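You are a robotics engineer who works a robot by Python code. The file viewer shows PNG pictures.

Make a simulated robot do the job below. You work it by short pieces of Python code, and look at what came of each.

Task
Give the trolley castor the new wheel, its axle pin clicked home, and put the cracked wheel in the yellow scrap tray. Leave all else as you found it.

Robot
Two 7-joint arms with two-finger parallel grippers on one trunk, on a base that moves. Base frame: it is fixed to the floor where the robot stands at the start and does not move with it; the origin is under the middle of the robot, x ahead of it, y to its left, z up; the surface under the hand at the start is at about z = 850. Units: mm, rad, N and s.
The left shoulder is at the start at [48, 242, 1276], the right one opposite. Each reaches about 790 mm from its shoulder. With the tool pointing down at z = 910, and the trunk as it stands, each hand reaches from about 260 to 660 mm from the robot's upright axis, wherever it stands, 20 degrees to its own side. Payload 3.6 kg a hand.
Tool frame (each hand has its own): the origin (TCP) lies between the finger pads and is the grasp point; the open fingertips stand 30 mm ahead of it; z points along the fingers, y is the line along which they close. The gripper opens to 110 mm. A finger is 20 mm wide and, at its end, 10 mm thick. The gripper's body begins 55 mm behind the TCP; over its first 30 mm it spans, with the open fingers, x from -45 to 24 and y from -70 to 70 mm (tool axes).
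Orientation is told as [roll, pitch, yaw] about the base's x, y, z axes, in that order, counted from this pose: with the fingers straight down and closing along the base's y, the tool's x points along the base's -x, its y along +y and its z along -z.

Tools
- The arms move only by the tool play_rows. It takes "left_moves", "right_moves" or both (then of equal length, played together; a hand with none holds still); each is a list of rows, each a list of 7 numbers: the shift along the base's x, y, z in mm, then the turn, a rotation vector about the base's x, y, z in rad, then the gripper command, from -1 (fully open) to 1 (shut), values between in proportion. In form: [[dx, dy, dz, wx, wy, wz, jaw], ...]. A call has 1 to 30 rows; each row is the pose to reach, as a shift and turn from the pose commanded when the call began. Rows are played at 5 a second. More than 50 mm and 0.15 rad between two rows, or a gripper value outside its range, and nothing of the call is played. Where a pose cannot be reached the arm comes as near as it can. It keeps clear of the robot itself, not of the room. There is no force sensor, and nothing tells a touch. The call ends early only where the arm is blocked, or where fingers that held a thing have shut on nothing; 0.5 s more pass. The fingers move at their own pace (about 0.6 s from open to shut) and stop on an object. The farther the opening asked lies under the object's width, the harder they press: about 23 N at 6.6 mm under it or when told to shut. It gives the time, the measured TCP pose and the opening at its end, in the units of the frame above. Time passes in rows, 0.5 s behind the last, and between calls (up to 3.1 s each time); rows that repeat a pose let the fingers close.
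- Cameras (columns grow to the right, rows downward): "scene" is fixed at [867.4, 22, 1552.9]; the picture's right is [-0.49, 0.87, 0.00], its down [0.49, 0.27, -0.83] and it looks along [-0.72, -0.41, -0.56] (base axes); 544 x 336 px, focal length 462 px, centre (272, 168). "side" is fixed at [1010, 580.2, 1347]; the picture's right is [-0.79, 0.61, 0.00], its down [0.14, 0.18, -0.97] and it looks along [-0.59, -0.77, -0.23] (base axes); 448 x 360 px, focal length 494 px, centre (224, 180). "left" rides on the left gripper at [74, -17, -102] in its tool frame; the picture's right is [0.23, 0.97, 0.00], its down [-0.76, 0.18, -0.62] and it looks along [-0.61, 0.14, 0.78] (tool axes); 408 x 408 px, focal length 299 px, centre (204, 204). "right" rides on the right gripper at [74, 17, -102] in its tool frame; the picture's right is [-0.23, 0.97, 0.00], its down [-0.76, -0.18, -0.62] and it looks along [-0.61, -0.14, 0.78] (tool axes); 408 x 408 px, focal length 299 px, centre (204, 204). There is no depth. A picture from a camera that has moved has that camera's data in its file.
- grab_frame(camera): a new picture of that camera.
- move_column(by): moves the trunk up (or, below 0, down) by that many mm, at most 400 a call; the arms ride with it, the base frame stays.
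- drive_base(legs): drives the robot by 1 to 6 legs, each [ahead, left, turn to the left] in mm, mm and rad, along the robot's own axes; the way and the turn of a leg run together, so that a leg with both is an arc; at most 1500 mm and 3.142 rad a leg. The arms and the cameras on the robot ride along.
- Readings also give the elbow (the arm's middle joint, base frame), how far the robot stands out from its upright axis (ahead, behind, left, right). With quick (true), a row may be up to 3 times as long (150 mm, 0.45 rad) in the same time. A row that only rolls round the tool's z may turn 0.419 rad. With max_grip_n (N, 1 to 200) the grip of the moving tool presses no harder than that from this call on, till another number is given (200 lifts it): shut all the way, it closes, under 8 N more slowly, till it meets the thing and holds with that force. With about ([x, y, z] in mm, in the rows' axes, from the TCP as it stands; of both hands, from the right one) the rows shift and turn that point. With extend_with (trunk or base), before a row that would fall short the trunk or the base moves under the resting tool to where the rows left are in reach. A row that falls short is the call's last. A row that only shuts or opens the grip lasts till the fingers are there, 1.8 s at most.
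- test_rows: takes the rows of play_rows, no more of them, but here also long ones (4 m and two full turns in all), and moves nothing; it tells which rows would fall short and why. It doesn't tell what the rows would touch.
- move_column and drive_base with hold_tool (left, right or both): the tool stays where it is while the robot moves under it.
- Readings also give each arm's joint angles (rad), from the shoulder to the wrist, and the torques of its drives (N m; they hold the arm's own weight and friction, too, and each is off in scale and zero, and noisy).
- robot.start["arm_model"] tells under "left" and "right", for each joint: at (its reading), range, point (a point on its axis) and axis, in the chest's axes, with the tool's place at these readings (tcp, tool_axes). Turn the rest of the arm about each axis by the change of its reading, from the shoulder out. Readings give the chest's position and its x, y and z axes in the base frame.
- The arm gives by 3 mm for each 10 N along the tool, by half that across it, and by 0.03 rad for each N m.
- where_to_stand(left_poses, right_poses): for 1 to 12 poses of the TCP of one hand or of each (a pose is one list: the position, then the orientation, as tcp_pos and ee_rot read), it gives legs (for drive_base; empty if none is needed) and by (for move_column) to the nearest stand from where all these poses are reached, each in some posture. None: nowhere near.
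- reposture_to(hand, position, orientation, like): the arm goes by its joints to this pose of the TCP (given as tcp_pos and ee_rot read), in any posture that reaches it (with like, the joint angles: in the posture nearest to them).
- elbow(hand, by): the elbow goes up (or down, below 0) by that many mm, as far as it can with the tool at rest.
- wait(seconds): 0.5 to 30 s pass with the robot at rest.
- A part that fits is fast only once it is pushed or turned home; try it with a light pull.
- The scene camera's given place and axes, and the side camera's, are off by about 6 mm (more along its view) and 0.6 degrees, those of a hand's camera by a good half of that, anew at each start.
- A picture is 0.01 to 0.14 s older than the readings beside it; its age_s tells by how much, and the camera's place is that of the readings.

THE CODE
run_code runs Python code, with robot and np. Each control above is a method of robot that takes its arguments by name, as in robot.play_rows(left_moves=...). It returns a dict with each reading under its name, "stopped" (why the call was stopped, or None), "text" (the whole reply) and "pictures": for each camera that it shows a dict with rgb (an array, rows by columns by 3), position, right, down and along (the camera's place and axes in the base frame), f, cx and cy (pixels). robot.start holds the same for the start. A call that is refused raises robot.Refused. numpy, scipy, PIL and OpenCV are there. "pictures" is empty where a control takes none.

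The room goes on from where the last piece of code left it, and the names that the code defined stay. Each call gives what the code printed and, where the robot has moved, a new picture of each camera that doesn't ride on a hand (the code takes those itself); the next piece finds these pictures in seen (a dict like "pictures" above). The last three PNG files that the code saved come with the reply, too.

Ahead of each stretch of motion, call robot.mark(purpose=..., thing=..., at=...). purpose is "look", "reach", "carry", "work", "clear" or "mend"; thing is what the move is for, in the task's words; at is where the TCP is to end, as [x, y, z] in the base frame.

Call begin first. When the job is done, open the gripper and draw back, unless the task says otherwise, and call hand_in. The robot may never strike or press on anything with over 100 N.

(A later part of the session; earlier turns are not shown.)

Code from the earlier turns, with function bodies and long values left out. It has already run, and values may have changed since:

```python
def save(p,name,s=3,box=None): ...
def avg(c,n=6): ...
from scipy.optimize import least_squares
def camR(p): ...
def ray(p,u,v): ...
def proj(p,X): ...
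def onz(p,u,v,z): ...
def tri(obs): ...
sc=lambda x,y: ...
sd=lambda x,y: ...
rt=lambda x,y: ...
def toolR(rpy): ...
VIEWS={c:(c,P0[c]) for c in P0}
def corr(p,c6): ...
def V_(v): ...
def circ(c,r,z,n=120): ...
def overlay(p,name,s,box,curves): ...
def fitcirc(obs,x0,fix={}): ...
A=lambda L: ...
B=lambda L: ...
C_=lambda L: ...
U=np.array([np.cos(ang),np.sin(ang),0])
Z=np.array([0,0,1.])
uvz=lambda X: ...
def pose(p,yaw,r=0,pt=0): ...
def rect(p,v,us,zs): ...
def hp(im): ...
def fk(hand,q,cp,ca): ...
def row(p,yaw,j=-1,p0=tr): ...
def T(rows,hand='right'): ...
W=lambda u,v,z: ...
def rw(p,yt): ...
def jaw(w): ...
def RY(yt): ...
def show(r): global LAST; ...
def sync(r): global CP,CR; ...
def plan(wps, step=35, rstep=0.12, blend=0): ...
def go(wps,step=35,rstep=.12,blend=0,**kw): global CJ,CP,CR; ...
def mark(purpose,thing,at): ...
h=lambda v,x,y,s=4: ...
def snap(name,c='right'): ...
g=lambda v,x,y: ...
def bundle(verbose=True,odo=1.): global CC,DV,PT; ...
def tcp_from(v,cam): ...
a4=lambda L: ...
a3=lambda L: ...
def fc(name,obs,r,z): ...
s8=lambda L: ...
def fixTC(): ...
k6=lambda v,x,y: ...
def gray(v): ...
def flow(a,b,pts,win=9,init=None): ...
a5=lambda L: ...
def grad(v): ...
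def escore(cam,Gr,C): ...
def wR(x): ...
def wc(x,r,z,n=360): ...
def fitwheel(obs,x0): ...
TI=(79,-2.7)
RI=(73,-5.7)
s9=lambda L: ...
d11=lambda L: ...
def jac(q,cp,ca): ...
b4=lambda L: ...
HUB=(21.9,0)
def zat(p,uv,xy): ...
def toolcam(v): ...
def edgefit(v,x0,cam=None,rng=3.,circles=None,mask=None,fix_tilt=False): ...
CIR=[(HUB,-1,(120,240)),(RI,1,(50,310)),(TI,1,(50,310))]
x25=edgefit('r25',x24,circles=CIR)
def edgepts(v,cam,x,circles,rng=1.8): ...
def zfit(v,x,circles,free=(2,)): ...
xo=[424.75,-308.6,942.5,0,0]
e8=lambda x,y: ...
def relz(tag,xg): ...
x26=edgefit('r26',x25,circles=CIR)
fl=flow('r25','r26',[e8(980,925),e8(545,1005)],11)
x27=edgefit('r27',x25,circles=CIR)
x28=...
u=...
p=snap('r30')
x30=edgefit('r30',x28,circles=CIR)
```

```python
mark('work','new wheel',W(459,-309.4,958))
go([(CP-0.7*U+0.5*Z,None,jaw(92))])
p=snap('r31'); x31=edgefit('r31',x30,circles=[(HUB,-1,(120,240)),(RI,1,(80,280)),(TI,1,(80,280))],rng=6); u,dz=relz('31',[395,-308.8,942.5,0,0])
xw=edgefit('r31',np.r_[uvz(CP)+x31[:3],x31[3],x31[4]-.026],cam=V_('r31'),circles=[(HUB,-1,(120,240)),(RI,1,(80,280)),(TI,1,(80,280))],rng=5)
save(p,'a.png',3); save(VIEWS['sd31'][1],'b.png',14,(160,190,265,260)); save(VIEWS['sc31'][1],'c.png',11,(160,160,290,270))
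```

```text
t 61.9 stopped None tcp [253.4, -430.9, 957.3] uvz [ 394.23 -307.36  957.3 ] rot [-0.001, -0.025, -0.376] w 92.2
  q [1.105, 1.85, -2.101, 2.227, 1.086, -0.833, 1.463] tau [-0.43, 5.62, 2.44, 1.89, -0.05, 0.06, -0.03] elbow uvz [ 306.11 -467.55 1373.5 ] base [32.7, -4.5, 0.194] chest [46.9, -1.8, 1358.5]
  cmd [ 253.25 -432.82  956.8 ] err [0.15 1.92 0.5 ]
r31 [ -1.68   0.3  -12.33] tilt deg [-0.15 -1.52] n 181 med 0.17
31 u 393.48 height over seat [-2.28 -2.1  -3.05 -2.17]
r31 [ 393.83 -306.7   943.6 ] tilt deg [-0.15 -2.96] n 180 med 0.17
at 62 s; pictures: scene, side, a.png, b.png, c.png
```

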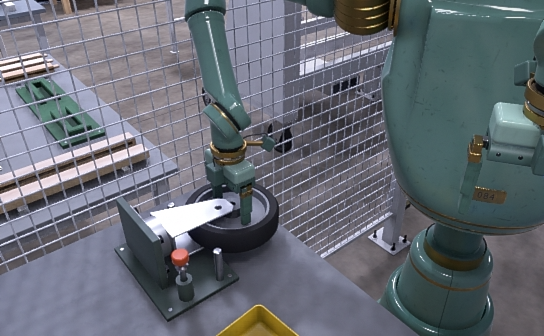

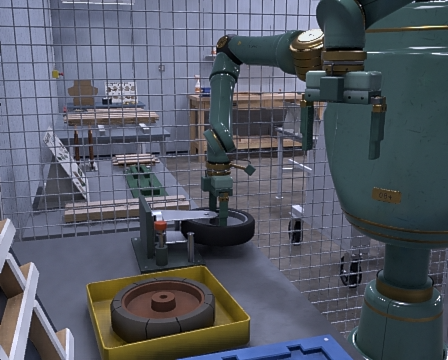

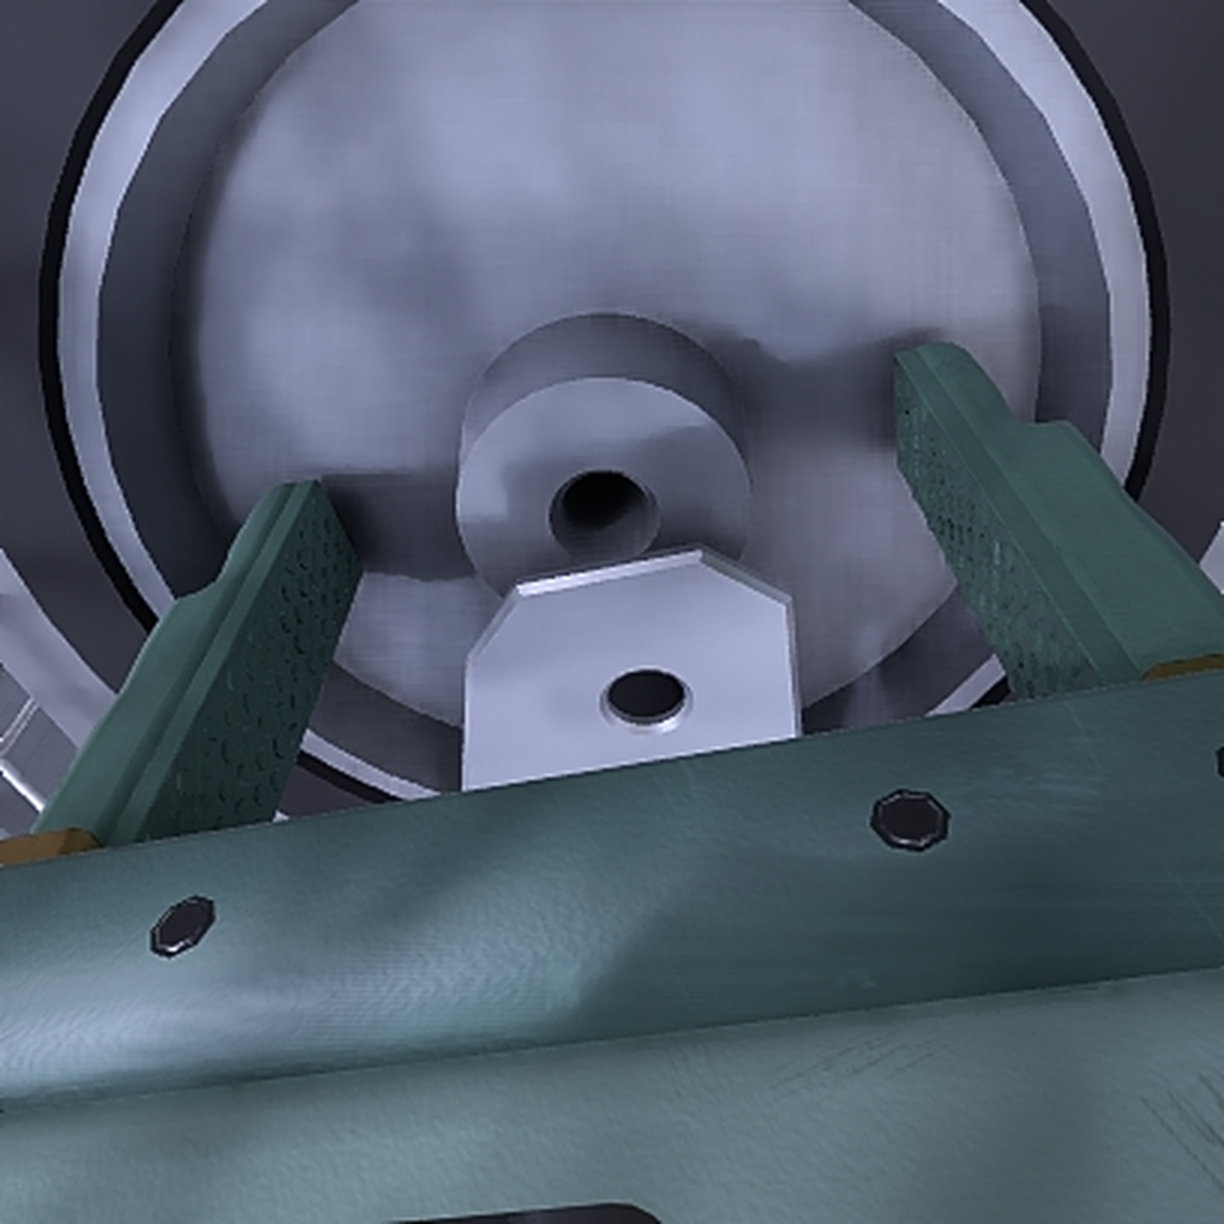

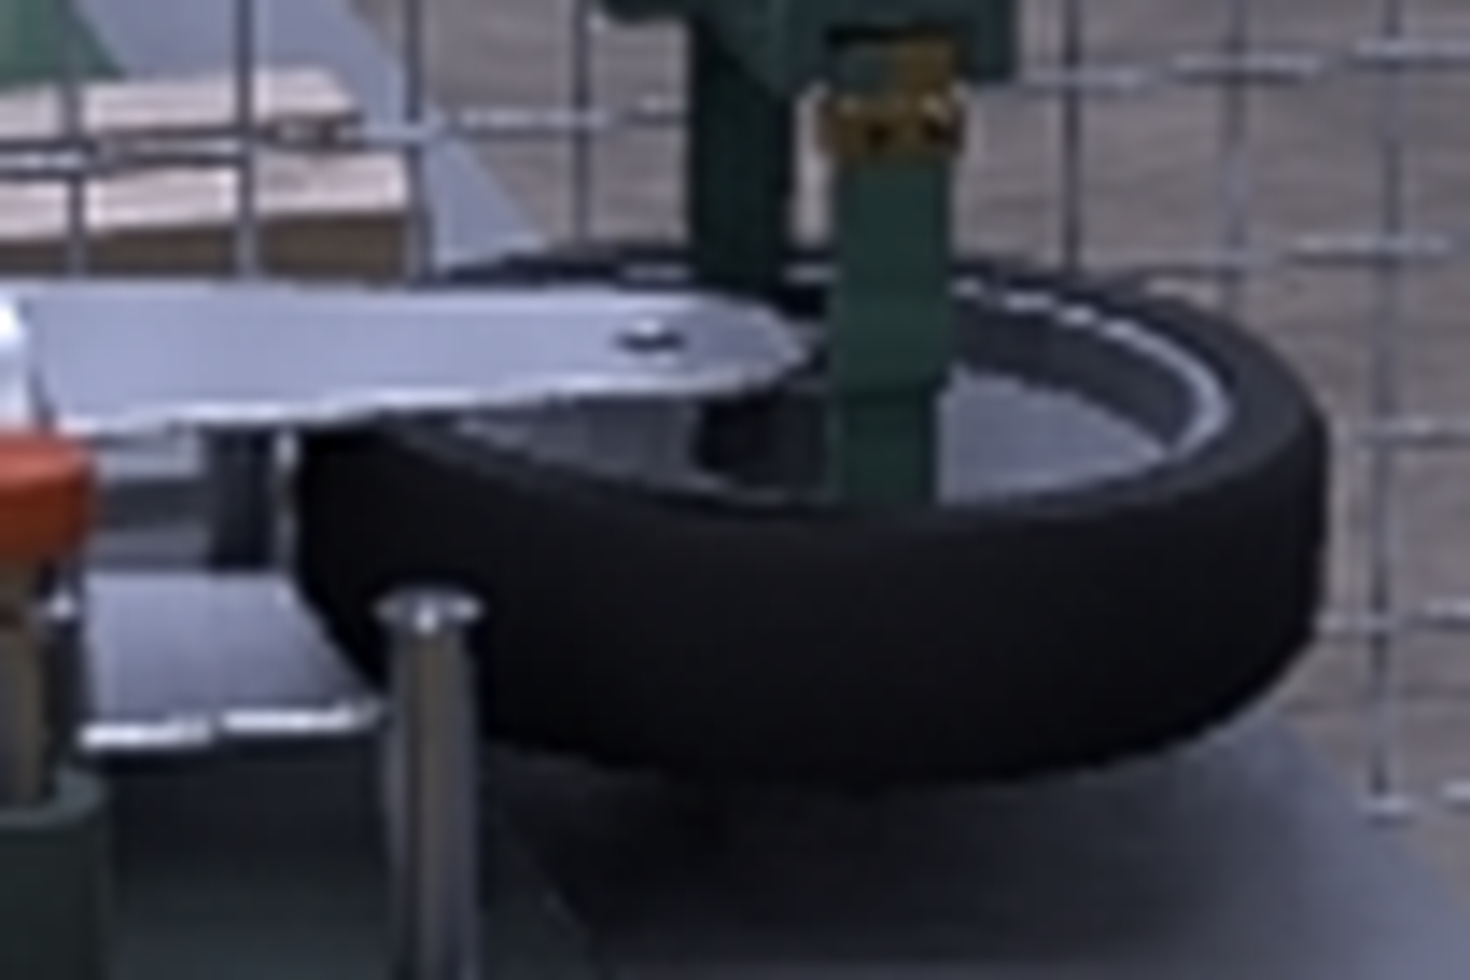

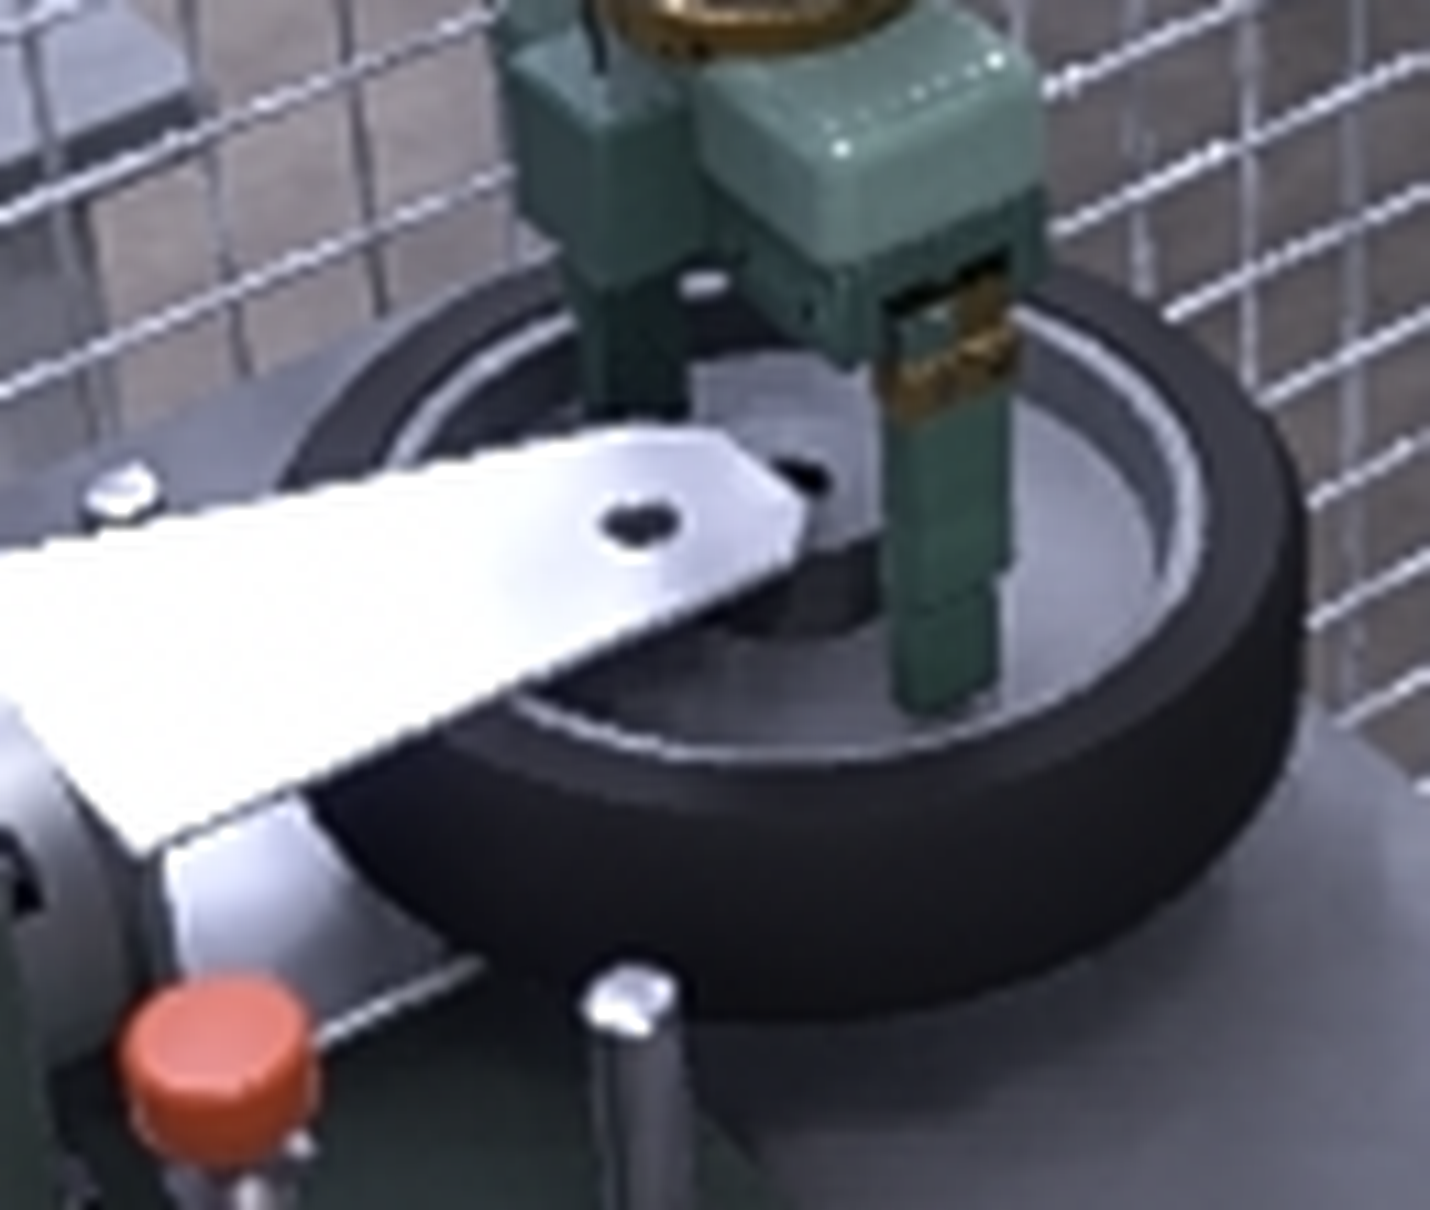

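```python
go([(W(426,-309.6,958.3),RY(0.1)),(W(453,-309.8,958.3),)],step=[11,5.5])
p=snap('r32'); u,dz=relz('32',[417,-308.8,942.5,0,0])
save(p,'a.png',3); save(VIEWS['sd32'][1],'b.png',14,(150,190,255,260)); save(VIEWS['sc32'][1],'c.png',11,(150,160,280,270))
```

```text
t 64.0 stopped None tcp [305.6, -453.9, 958.0] uvz [ 451.23 -309.53  958.  ] rot [0.001, 0.006, -0.375] w 91.5
  q [1.101, 1.772, -1.958, 2.059, 1.396, -0.887, 1.248] tau [4.23, 5.67, 4.82, 0.61, -0.5, 0.31, -0.01] elbow uvz [ 329.19 -457.12 1366.9 ] base [32.6, -4.5, 0.194] chest [46.5, -1.4, 1358.5]
  cmd [ 307.14 -454.81  958.3 ] err [-1.54  0.91 -0.3 ]
Traceback (most recent call last):
  File "code48", line 3, in <module>
    p=snap('r32'); u,dz=relz('32',[417,-308.8,942.5,0,0])
                        ~~~~^^^^^^^^^^^^^^^^^^^^^^^^^^^^^
  File "code43", line 4, in relz
    cc=[((100,-20),1,(135,150))]; u=zfit('sd'+tag,xg,cc,(0,))[0][0]-zfit('sd4',xo,cc,(0,))[0][0]+xo[0]-.3; xg[0]=u
                                    ~~~~^^^^^^^^^^^^^^^^^^^^^
  File "code42", line 13, in zfit
    L,Q,N=edgepts(v,cam,x,circles)
    ^^^^^
ValueError: not enough values to unpack (expected 3, got 0)
at 64 s; pictures: scene, side
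```

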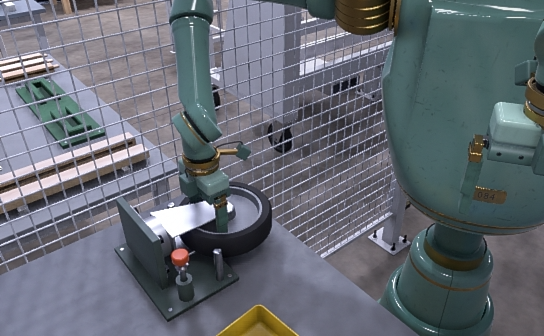

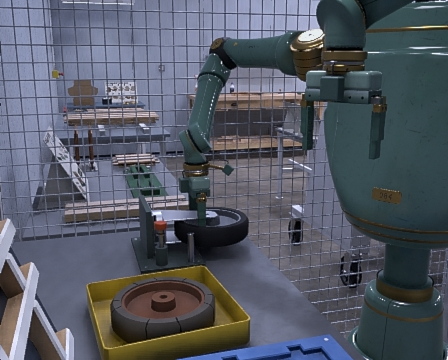

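```python
u,dz=relz('32',[411,-308.8,942.5,0,0])
C2=[(RI,1,(70,130)),(RI,1,(230,290)),(TI,1,(70,130)),(TI,1,(230,290))]
xw=edgefit('r32',[u,-308.8,942.5,0,0],cam=V_('r32'),circles=C2+[(HUB,-1,(150,210))],rng=5)
overlay(V_('r32'),'a.png',3,(0,0,408,408),[wc(xw,*TI,120),wc(xw,*RI,120),circ(PT['hole'],7,949,24)]); save(VIEWS['sd32'][1],'b.png',14,(150,190,255,260)); save(VIEWS['sc32'][1],'c.png',11,(150,160,280,270))
```

```text
32 u 410.91 height over seat [0.51 0.92 0.2  0.25]
r32 [ 412.57 -306.99  943.33] tilt deg [-0.9  -0.17] n 59 med 0.23
at 64 s; pictures: a.png, b.png, c.png
```

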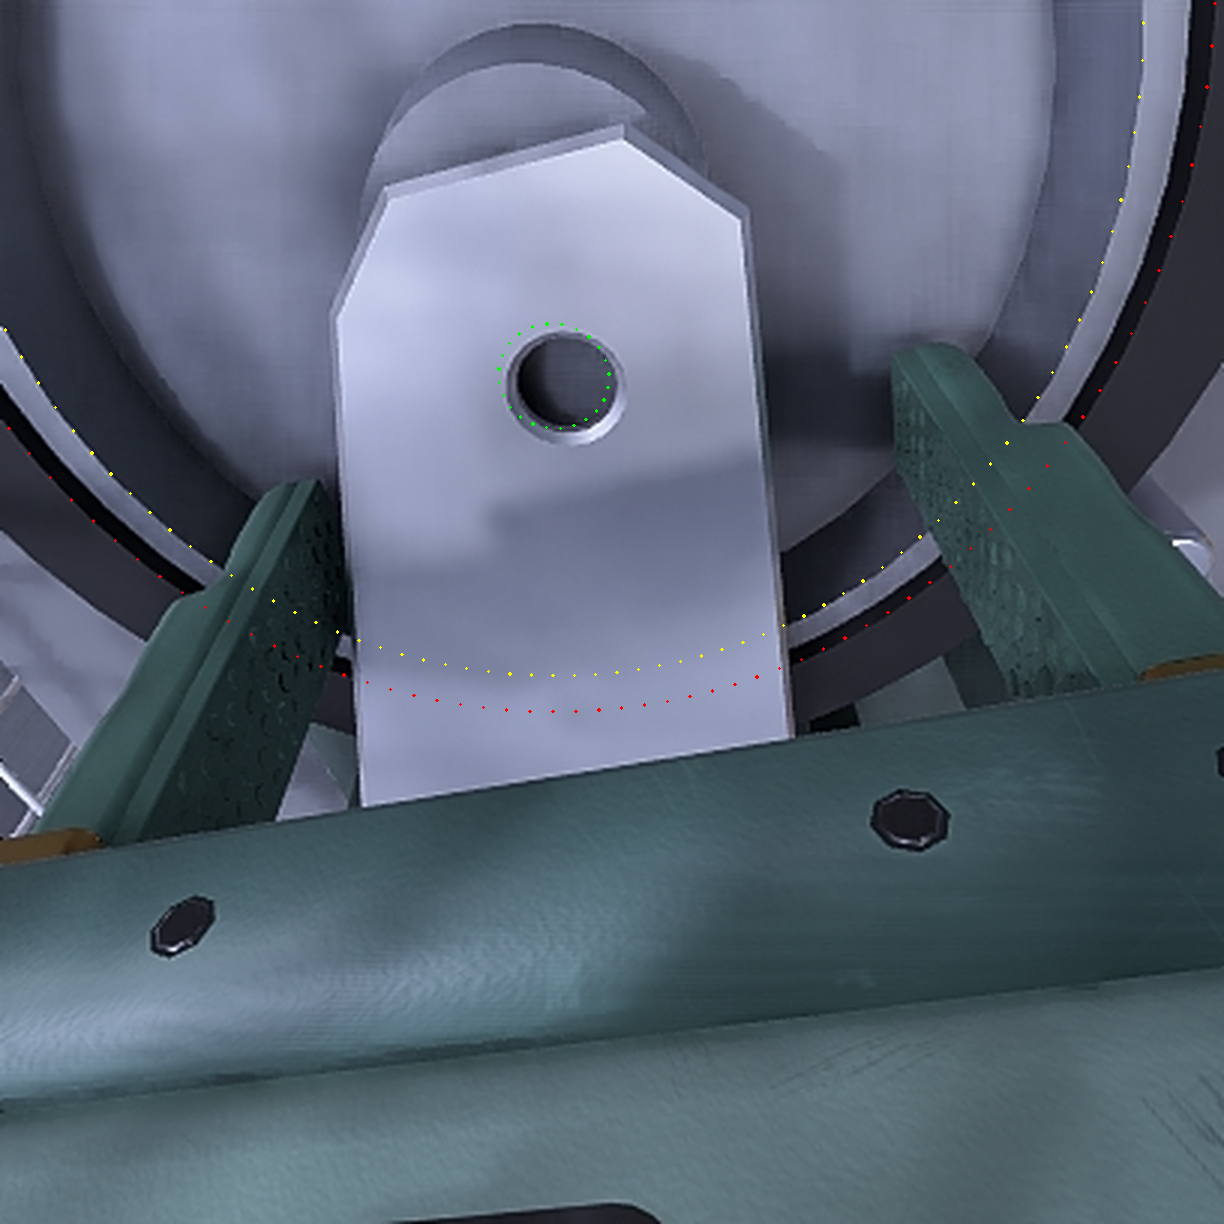

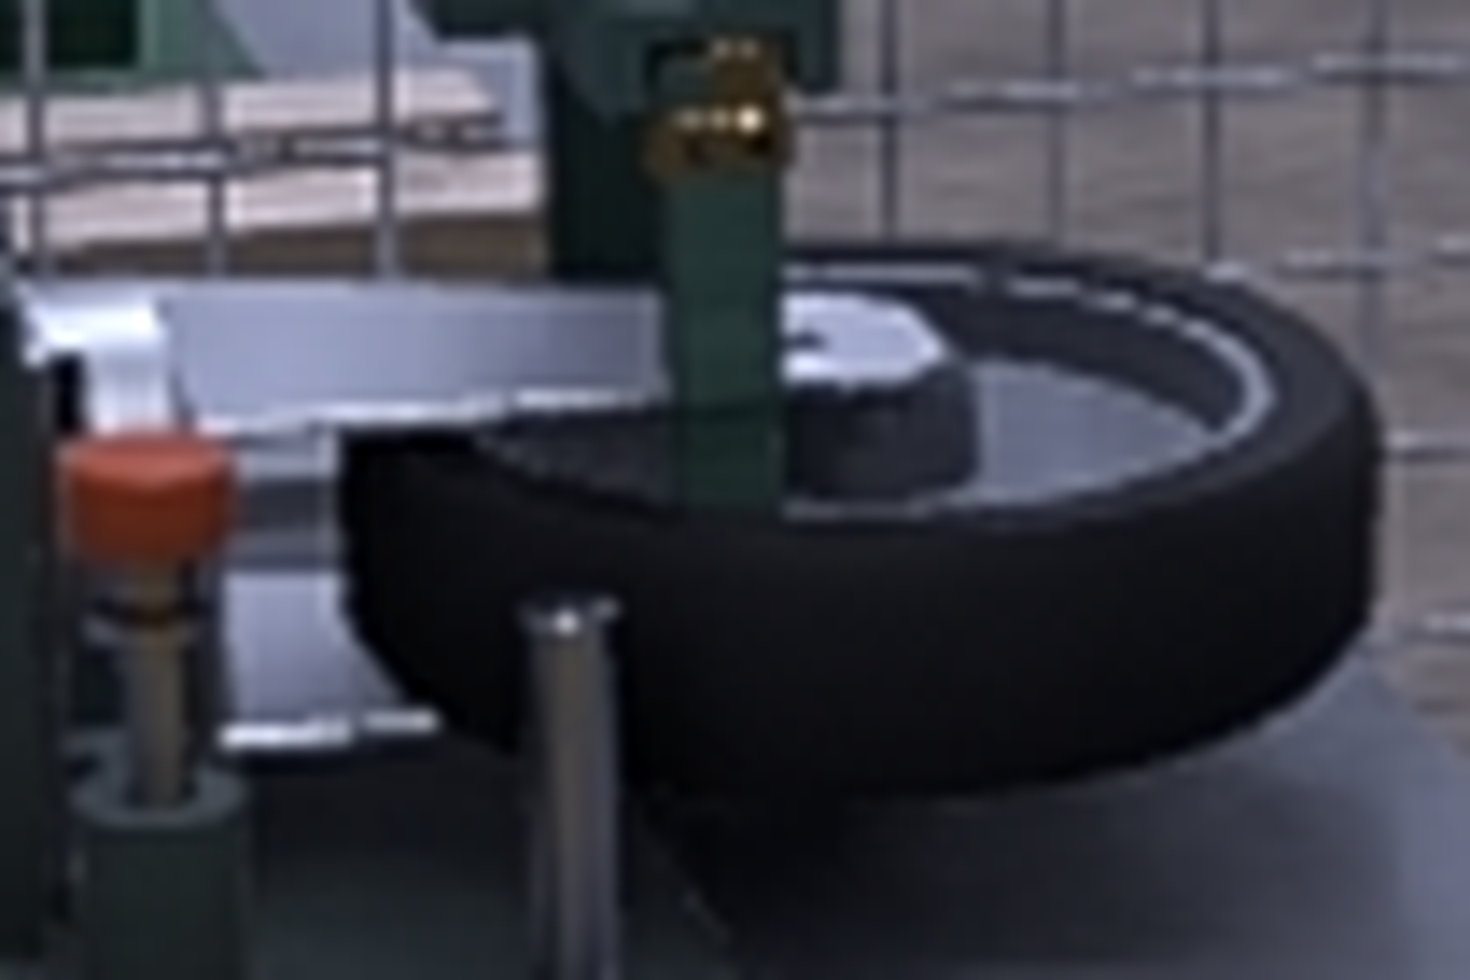

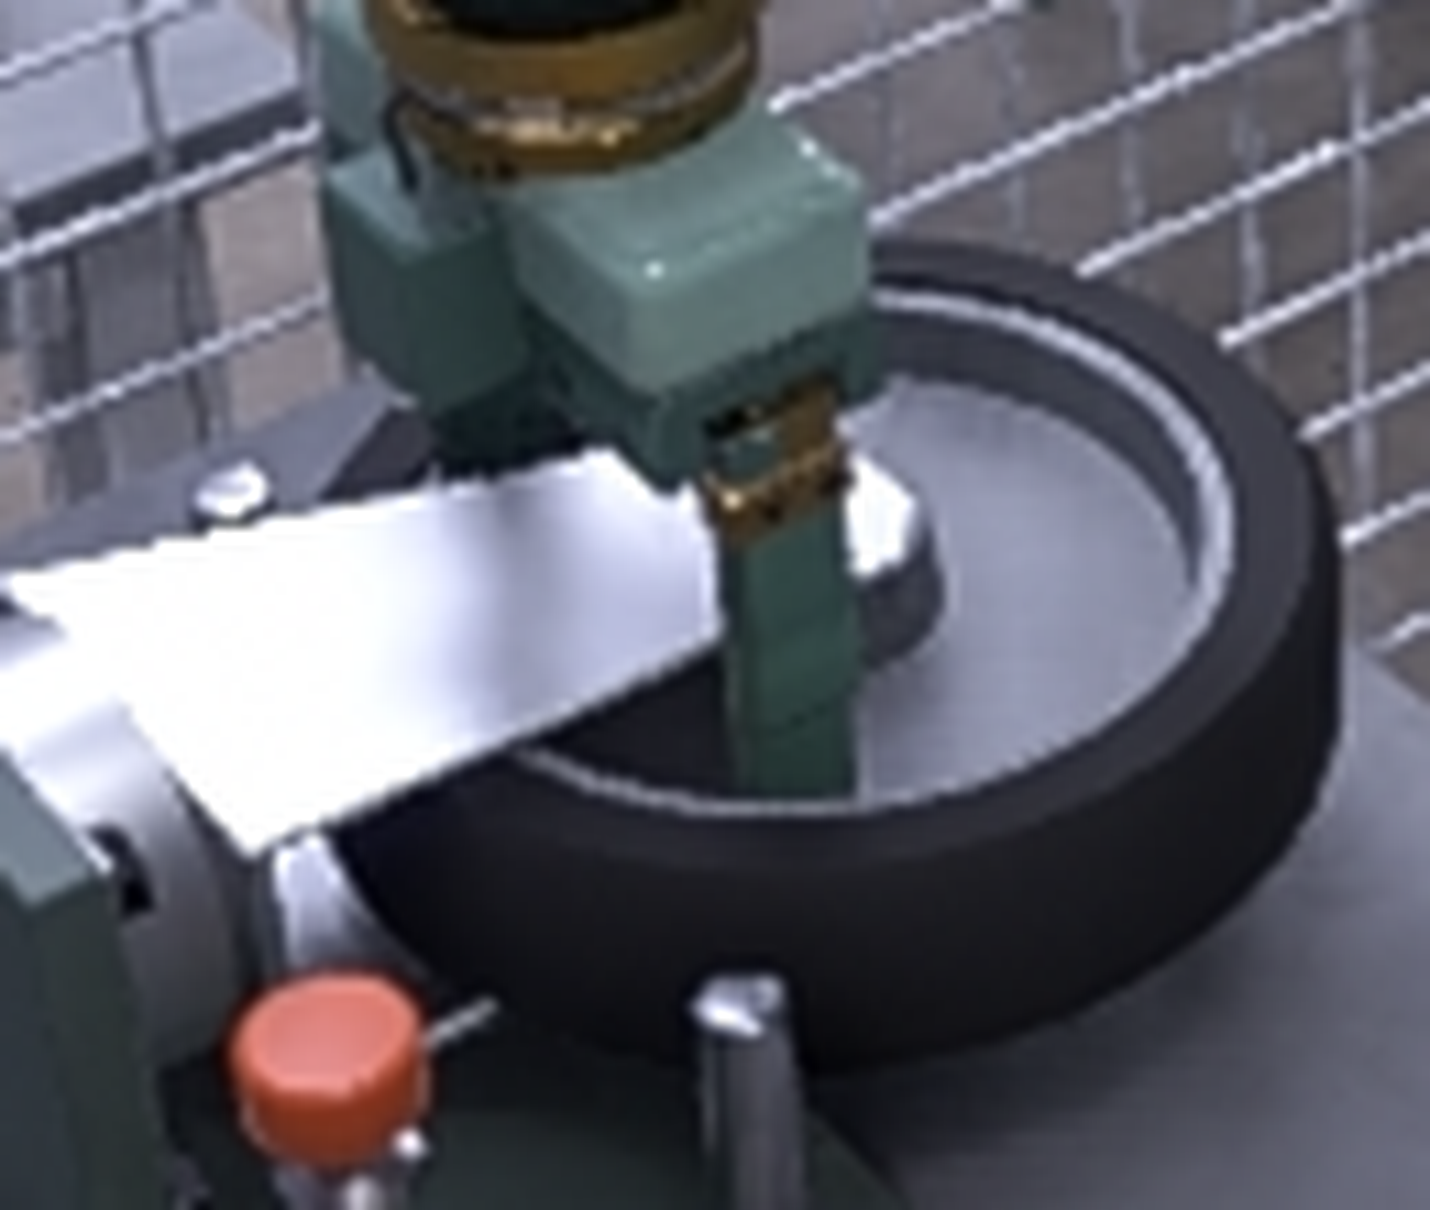

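```python
mark('work','new wheel',W(466.8,-309.8,958.3))
go([(W(466.8,-309.8,958.3),)],step=4)
p=snap('r33'); save(p,'a.png',3); save(p,'b.png',12,(140,40,230,130))
u,dz=relz('33',[424.7,-308.6,942.5,0,0])
```

```text
t 65.2 stopped None tcp [314.0, -459.2, 957.4] uvz [ 460.99 -311.36  957.4 ] rot [-0.001, 0.007, -0.39] w 92.1
  q [1.105, 1.756, -1.939, 2.023, 1.443, -0.901, 1.227] tau [7.66, 4.53, 7.61, 0.23, -0.91, 1.18, -0.3] elbow uvz [ 335.41 -453.8  1361.4 ] base [32.6, -4.5, 0.194] chest [45.5, -1.6, 1358.2]
  cmd [ 319.97 -459.89  958.3 ] err [-5.97  0.69 -0.9 ]
33 u 422.2 height over seat [0.84 2.44 0.98 1.45]
at 65 s; pictures: scene, side, a.png, b.png
```

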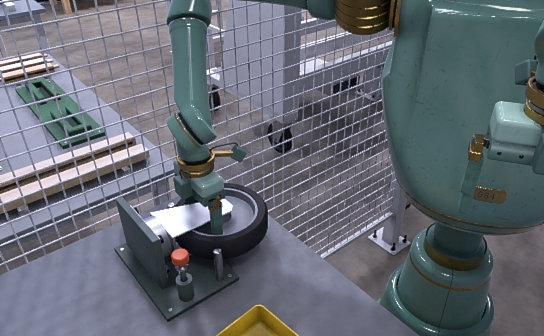

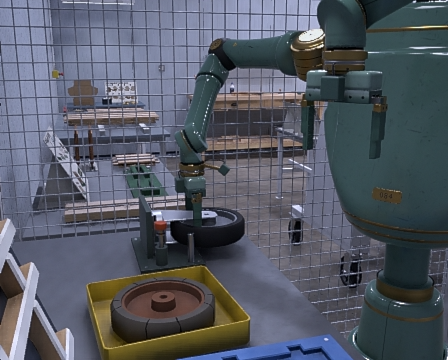

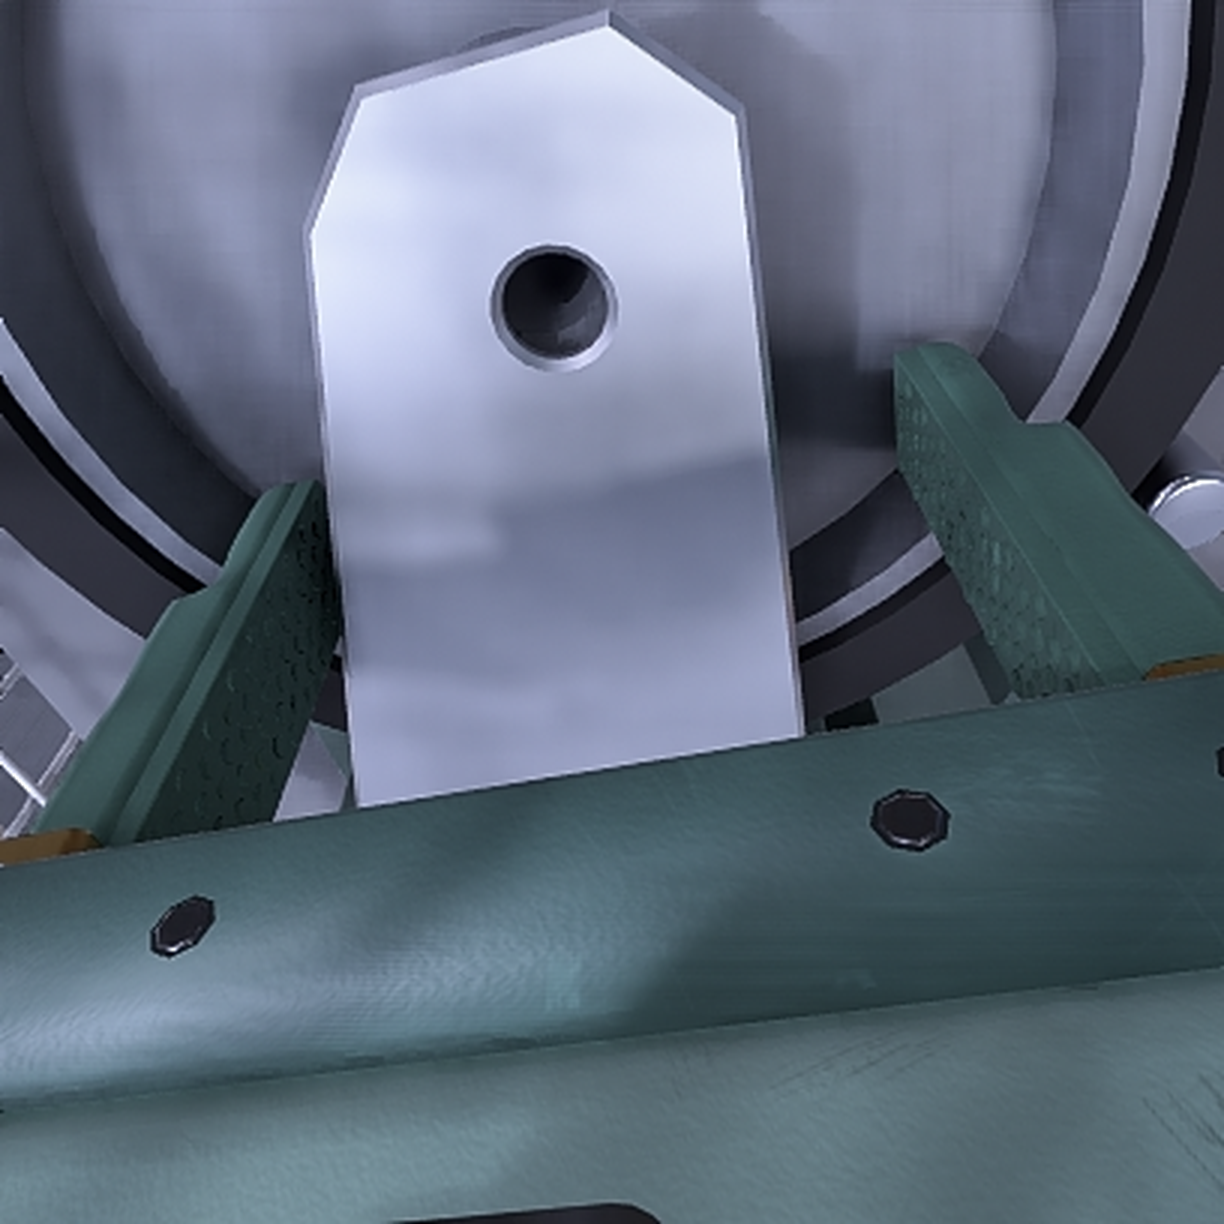

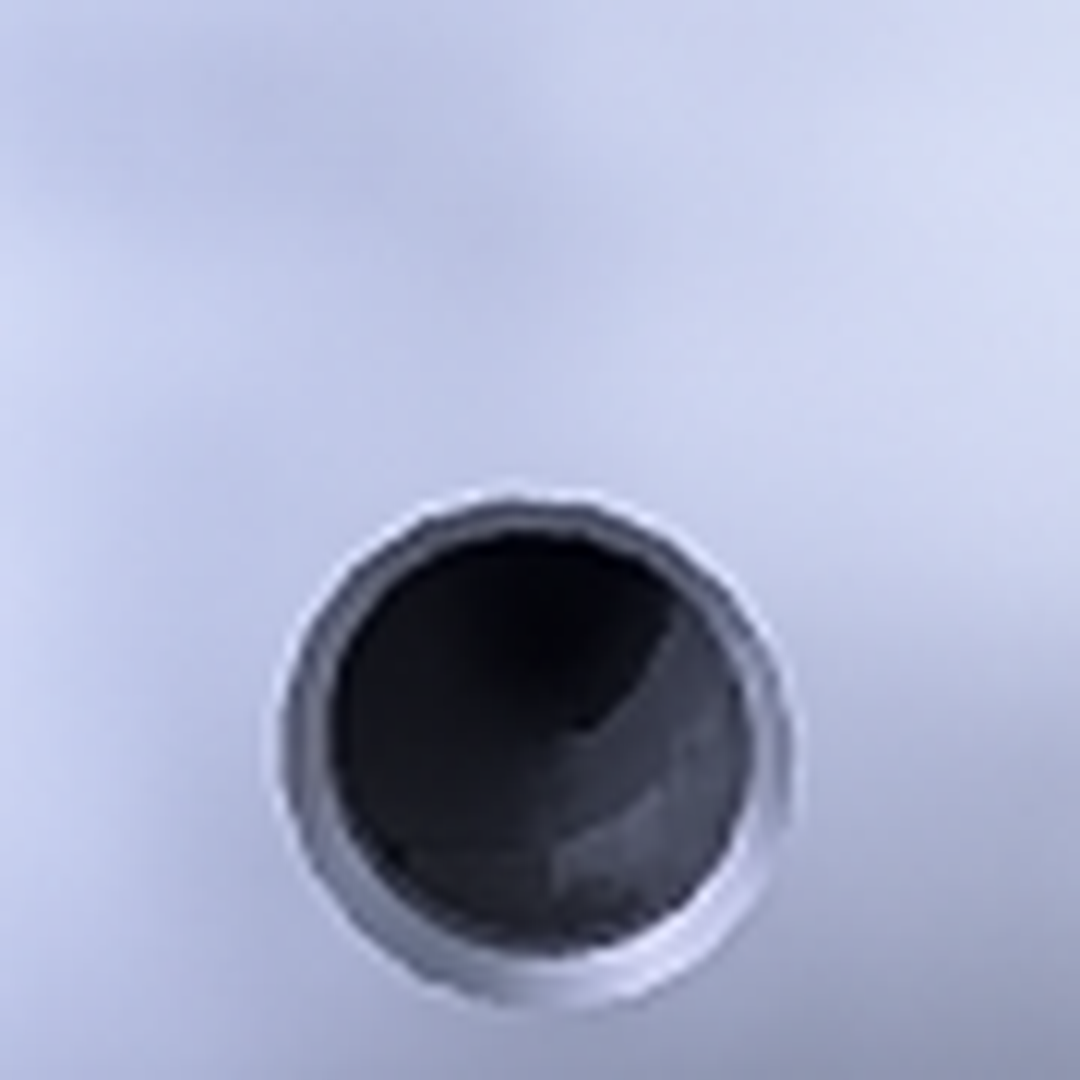

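```python
def camfix(v,pairs):
    cam=V_(v)
    def f(d):
        c2=dict(cam);c2['position']=cam['position']+W(*d)
        return np.r_[np.ravel([(proj(c2,X)-uv)/.3 for X,uv in pairs]),d/1.]
    o=least_squares(f,np.zeros(3));c2=dict(cam);c2['position']=cam['position']+W(*o.x);print(v,'shift',o.x,(o.fun[:-3]*.3).round(1));return c2
TA,TB=W(398.6,-294.65,945),W(398.6,-323.25,945);HL=W(424.9,-308.85,949)
c33=camfix('r33',[(HL,(140+537/12,40+752/12)),(TA,(609/3,10/3)),(TB,(356/3,86/3))])
def xyfit(v,cam,x,circles,rng=5):
    x=np.array(x,float)
    for it in range(3):
        L,Q,N=edgepts(v,cam,x,circles,rng if it==0 else 3)
        def f(y):
            xx=x.copy();xx[:2]=y; return ((proj(cam,L@wR(xx).T+W(*xx[:3]))-Q)*N).sum(1)
        o=least_squares(f,x[:2],loss='soft_l1',f_scale=.3);x[:2]=o.x
    print(v,x[:2],len(L),np.median(abs(o.fun)).round(2));return x
C3=[(RI,1,(35,80)),(RI,1,(5,18)),(RI,1,(260,295))]
xw=xyfit('r33',c33,[422,-310,942.5,0,0],C3)
xyfit('r3',DV['r3'],xo,[(RI,1,(40,110)),(RI,1,(210,290))]); xyfit('r4',DV['r4'],xo,[(RI,1,(40,110)),(RI,1,(210,290))])
overlay(c33,'a.png',3,(0,0,408,408),[wc(xw,*TI,120),wc(xw,*RI,120),circ(HL,7.5,949,24),wc(xw,8,0,24)])
```

```text
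r33 shift [ 0.13 -0.48 -2.46] [-1.4 -1.   1.5  0.4 -0.3  0.4]
r33 [ 422.54 -310.21] 77 0.15
r3 [ 424.94 -308.31] 141 1.1
r4 [ 424.91 -308.33] 143 0.95
at 65 s; pictures: a.png
```

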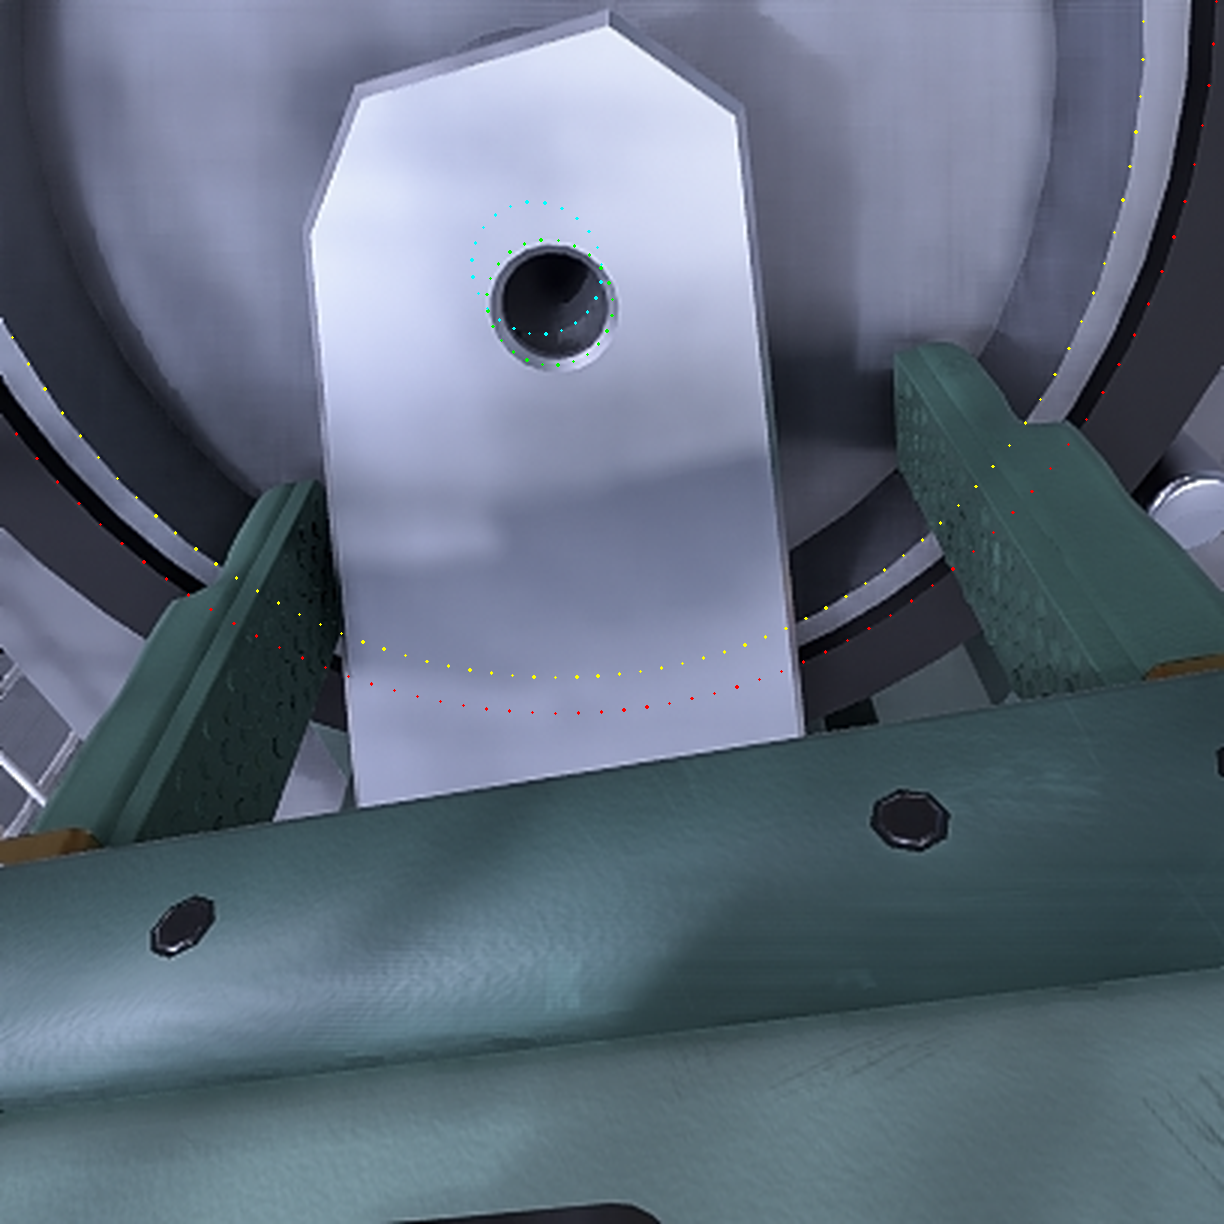

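```python
go([(W(466.3,-307.7,958.3),)],step=1.5)
p=snap('r34'); save(p,'a.png',3); save(p,'b.png',12,(140,40,230,130))
u,dz=relz('34',[424.7,-308.6,942.5,0,0])
fl=flow('r33','r34',[(184.7,102.6),(738/3,110/3),(310/3,232/3)],31); print(fl)
```

```text
t 65.9 stopped None tcp [314.4, -459.4, 957.4] uvz [ 461.44 -311.4   957.4 ] rot [-0.003, 0.007, -0.39] w 92.1
  q [1.105, 1.754, -1.939, 2.025, 1.442, -0.902, 1.232] tau [8.13, 3.28, 7.97, 1.08, -0.84, 1.48, -0.31] elbow uvz [ 336.12 -452.87 1365.9 ] base [32.6, -4.6, 0.194] chest [46.7, -2.5, 1357.8]
  cmd [ 320.28 -457.75  958.3 ] err [-5.88 -1.65 -0.9 ]
34 u 422.2 height over seat [0.96 2.52 0.96 1.46]
[[-0.18 -0.45]
 [-0.1  -0.52]
 [-0.06 -0.59]]
at 66 s; pictures: scene, side, a.png, b.png
```

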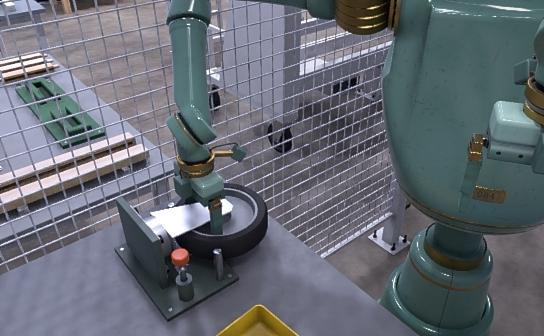

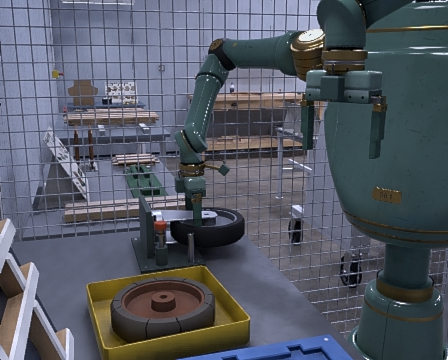

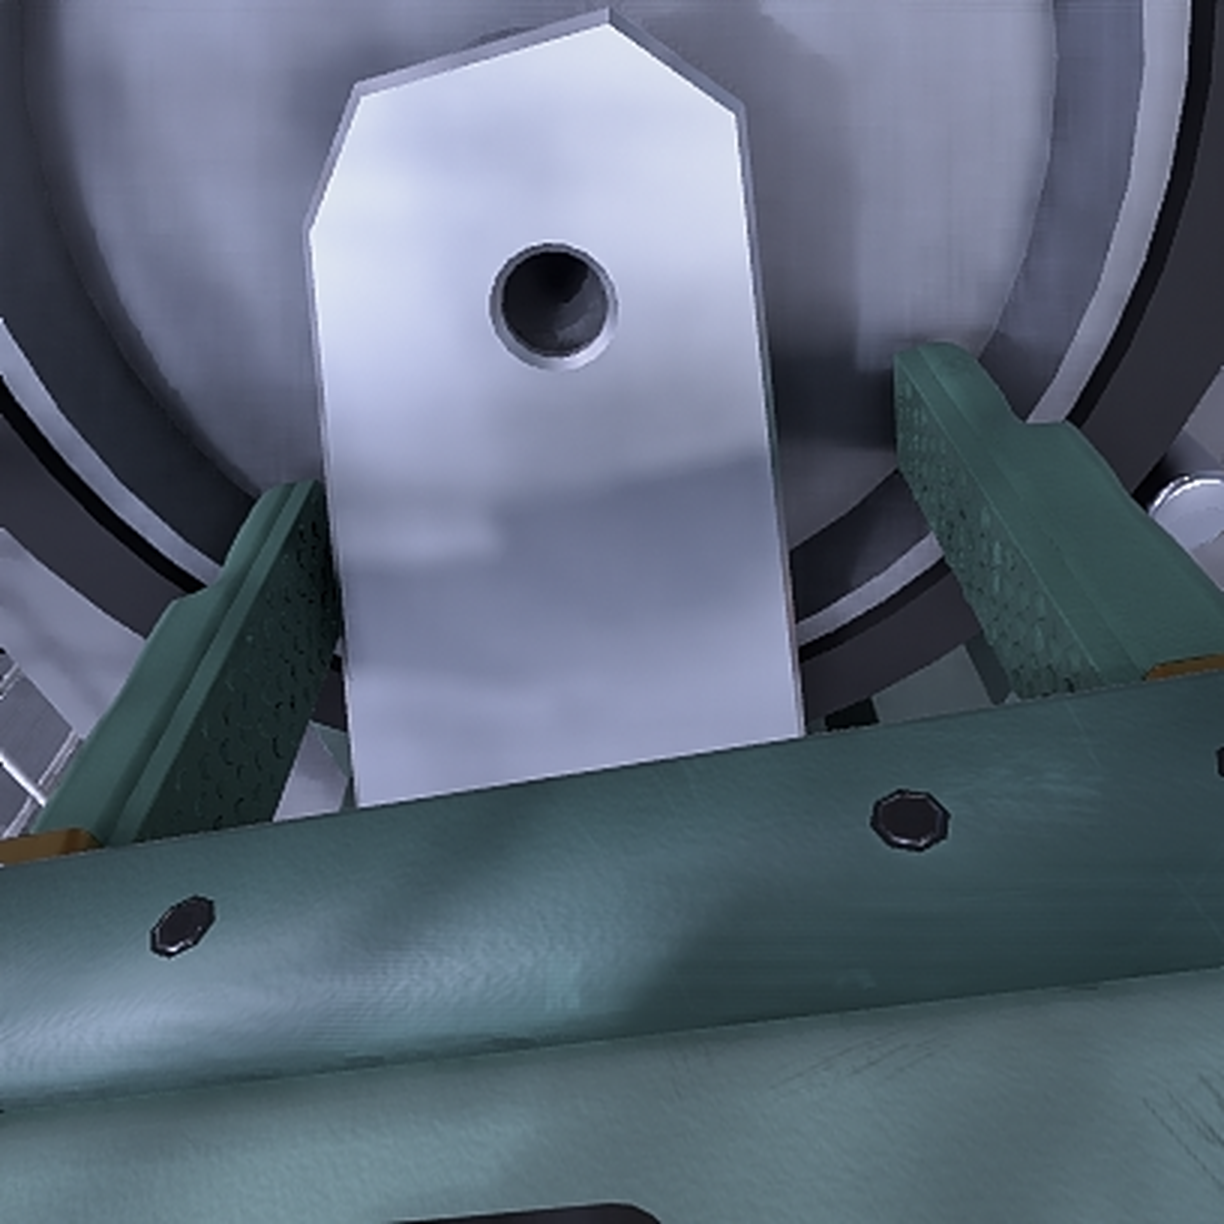

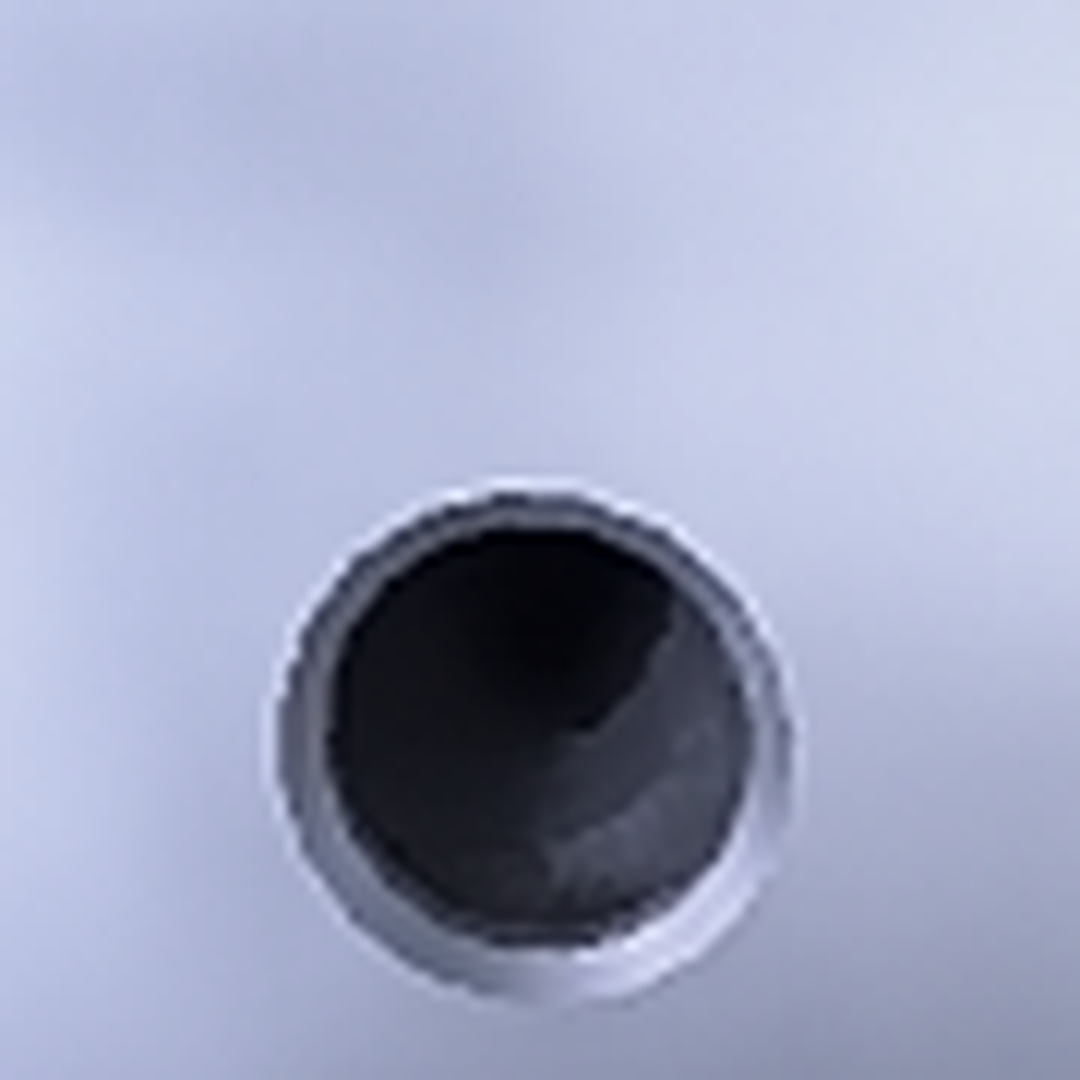

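```python
go([(W(466,-305,958.3),RY(-1.3))],step=1.5)
p=snap('r35'); save(p,'a.png',3); save(p,'b.png',12,(140,40,230,130))
u,dz=relz('35',[424.7,-308.6,942.5,0,0])
fl=flow('r33','r35',[(184.7,102.6),(738/3,110/3),(310/3,232/3)],31); print(fl)
```

```text
t 66.9 stopped None tcp [314.9, -457.5, 957.6] uvz [ 461.2  -309.45  957.6 ] rot [-0.004, 0.006, -0.408] w 92.5
  q [1.103, 1.752, -1.934, 2.026, 1.44, -0.908, 1.258] tau [8.0, 1.72, 7.31, 3.19, 0.14, 2.72, 0.0] elbow uvz [ 339.08 -454.92 1364.5 ] base [32.7, -4.6, 0.194] chest [45.1, -2.9, 1357.4]
  cmd [ 321.   -455.13  958.3 ] err [-6.1  -2.37 -0.7 ]
35 u 424.11 height over seat [0.14 1.11 1.83 2.45]
[[-3.23 -1.86]
 [-4.5  -3.63]
 [-4.21 -1.88]]
at 67 s; pictures: scene, side, a.png, b.png
```

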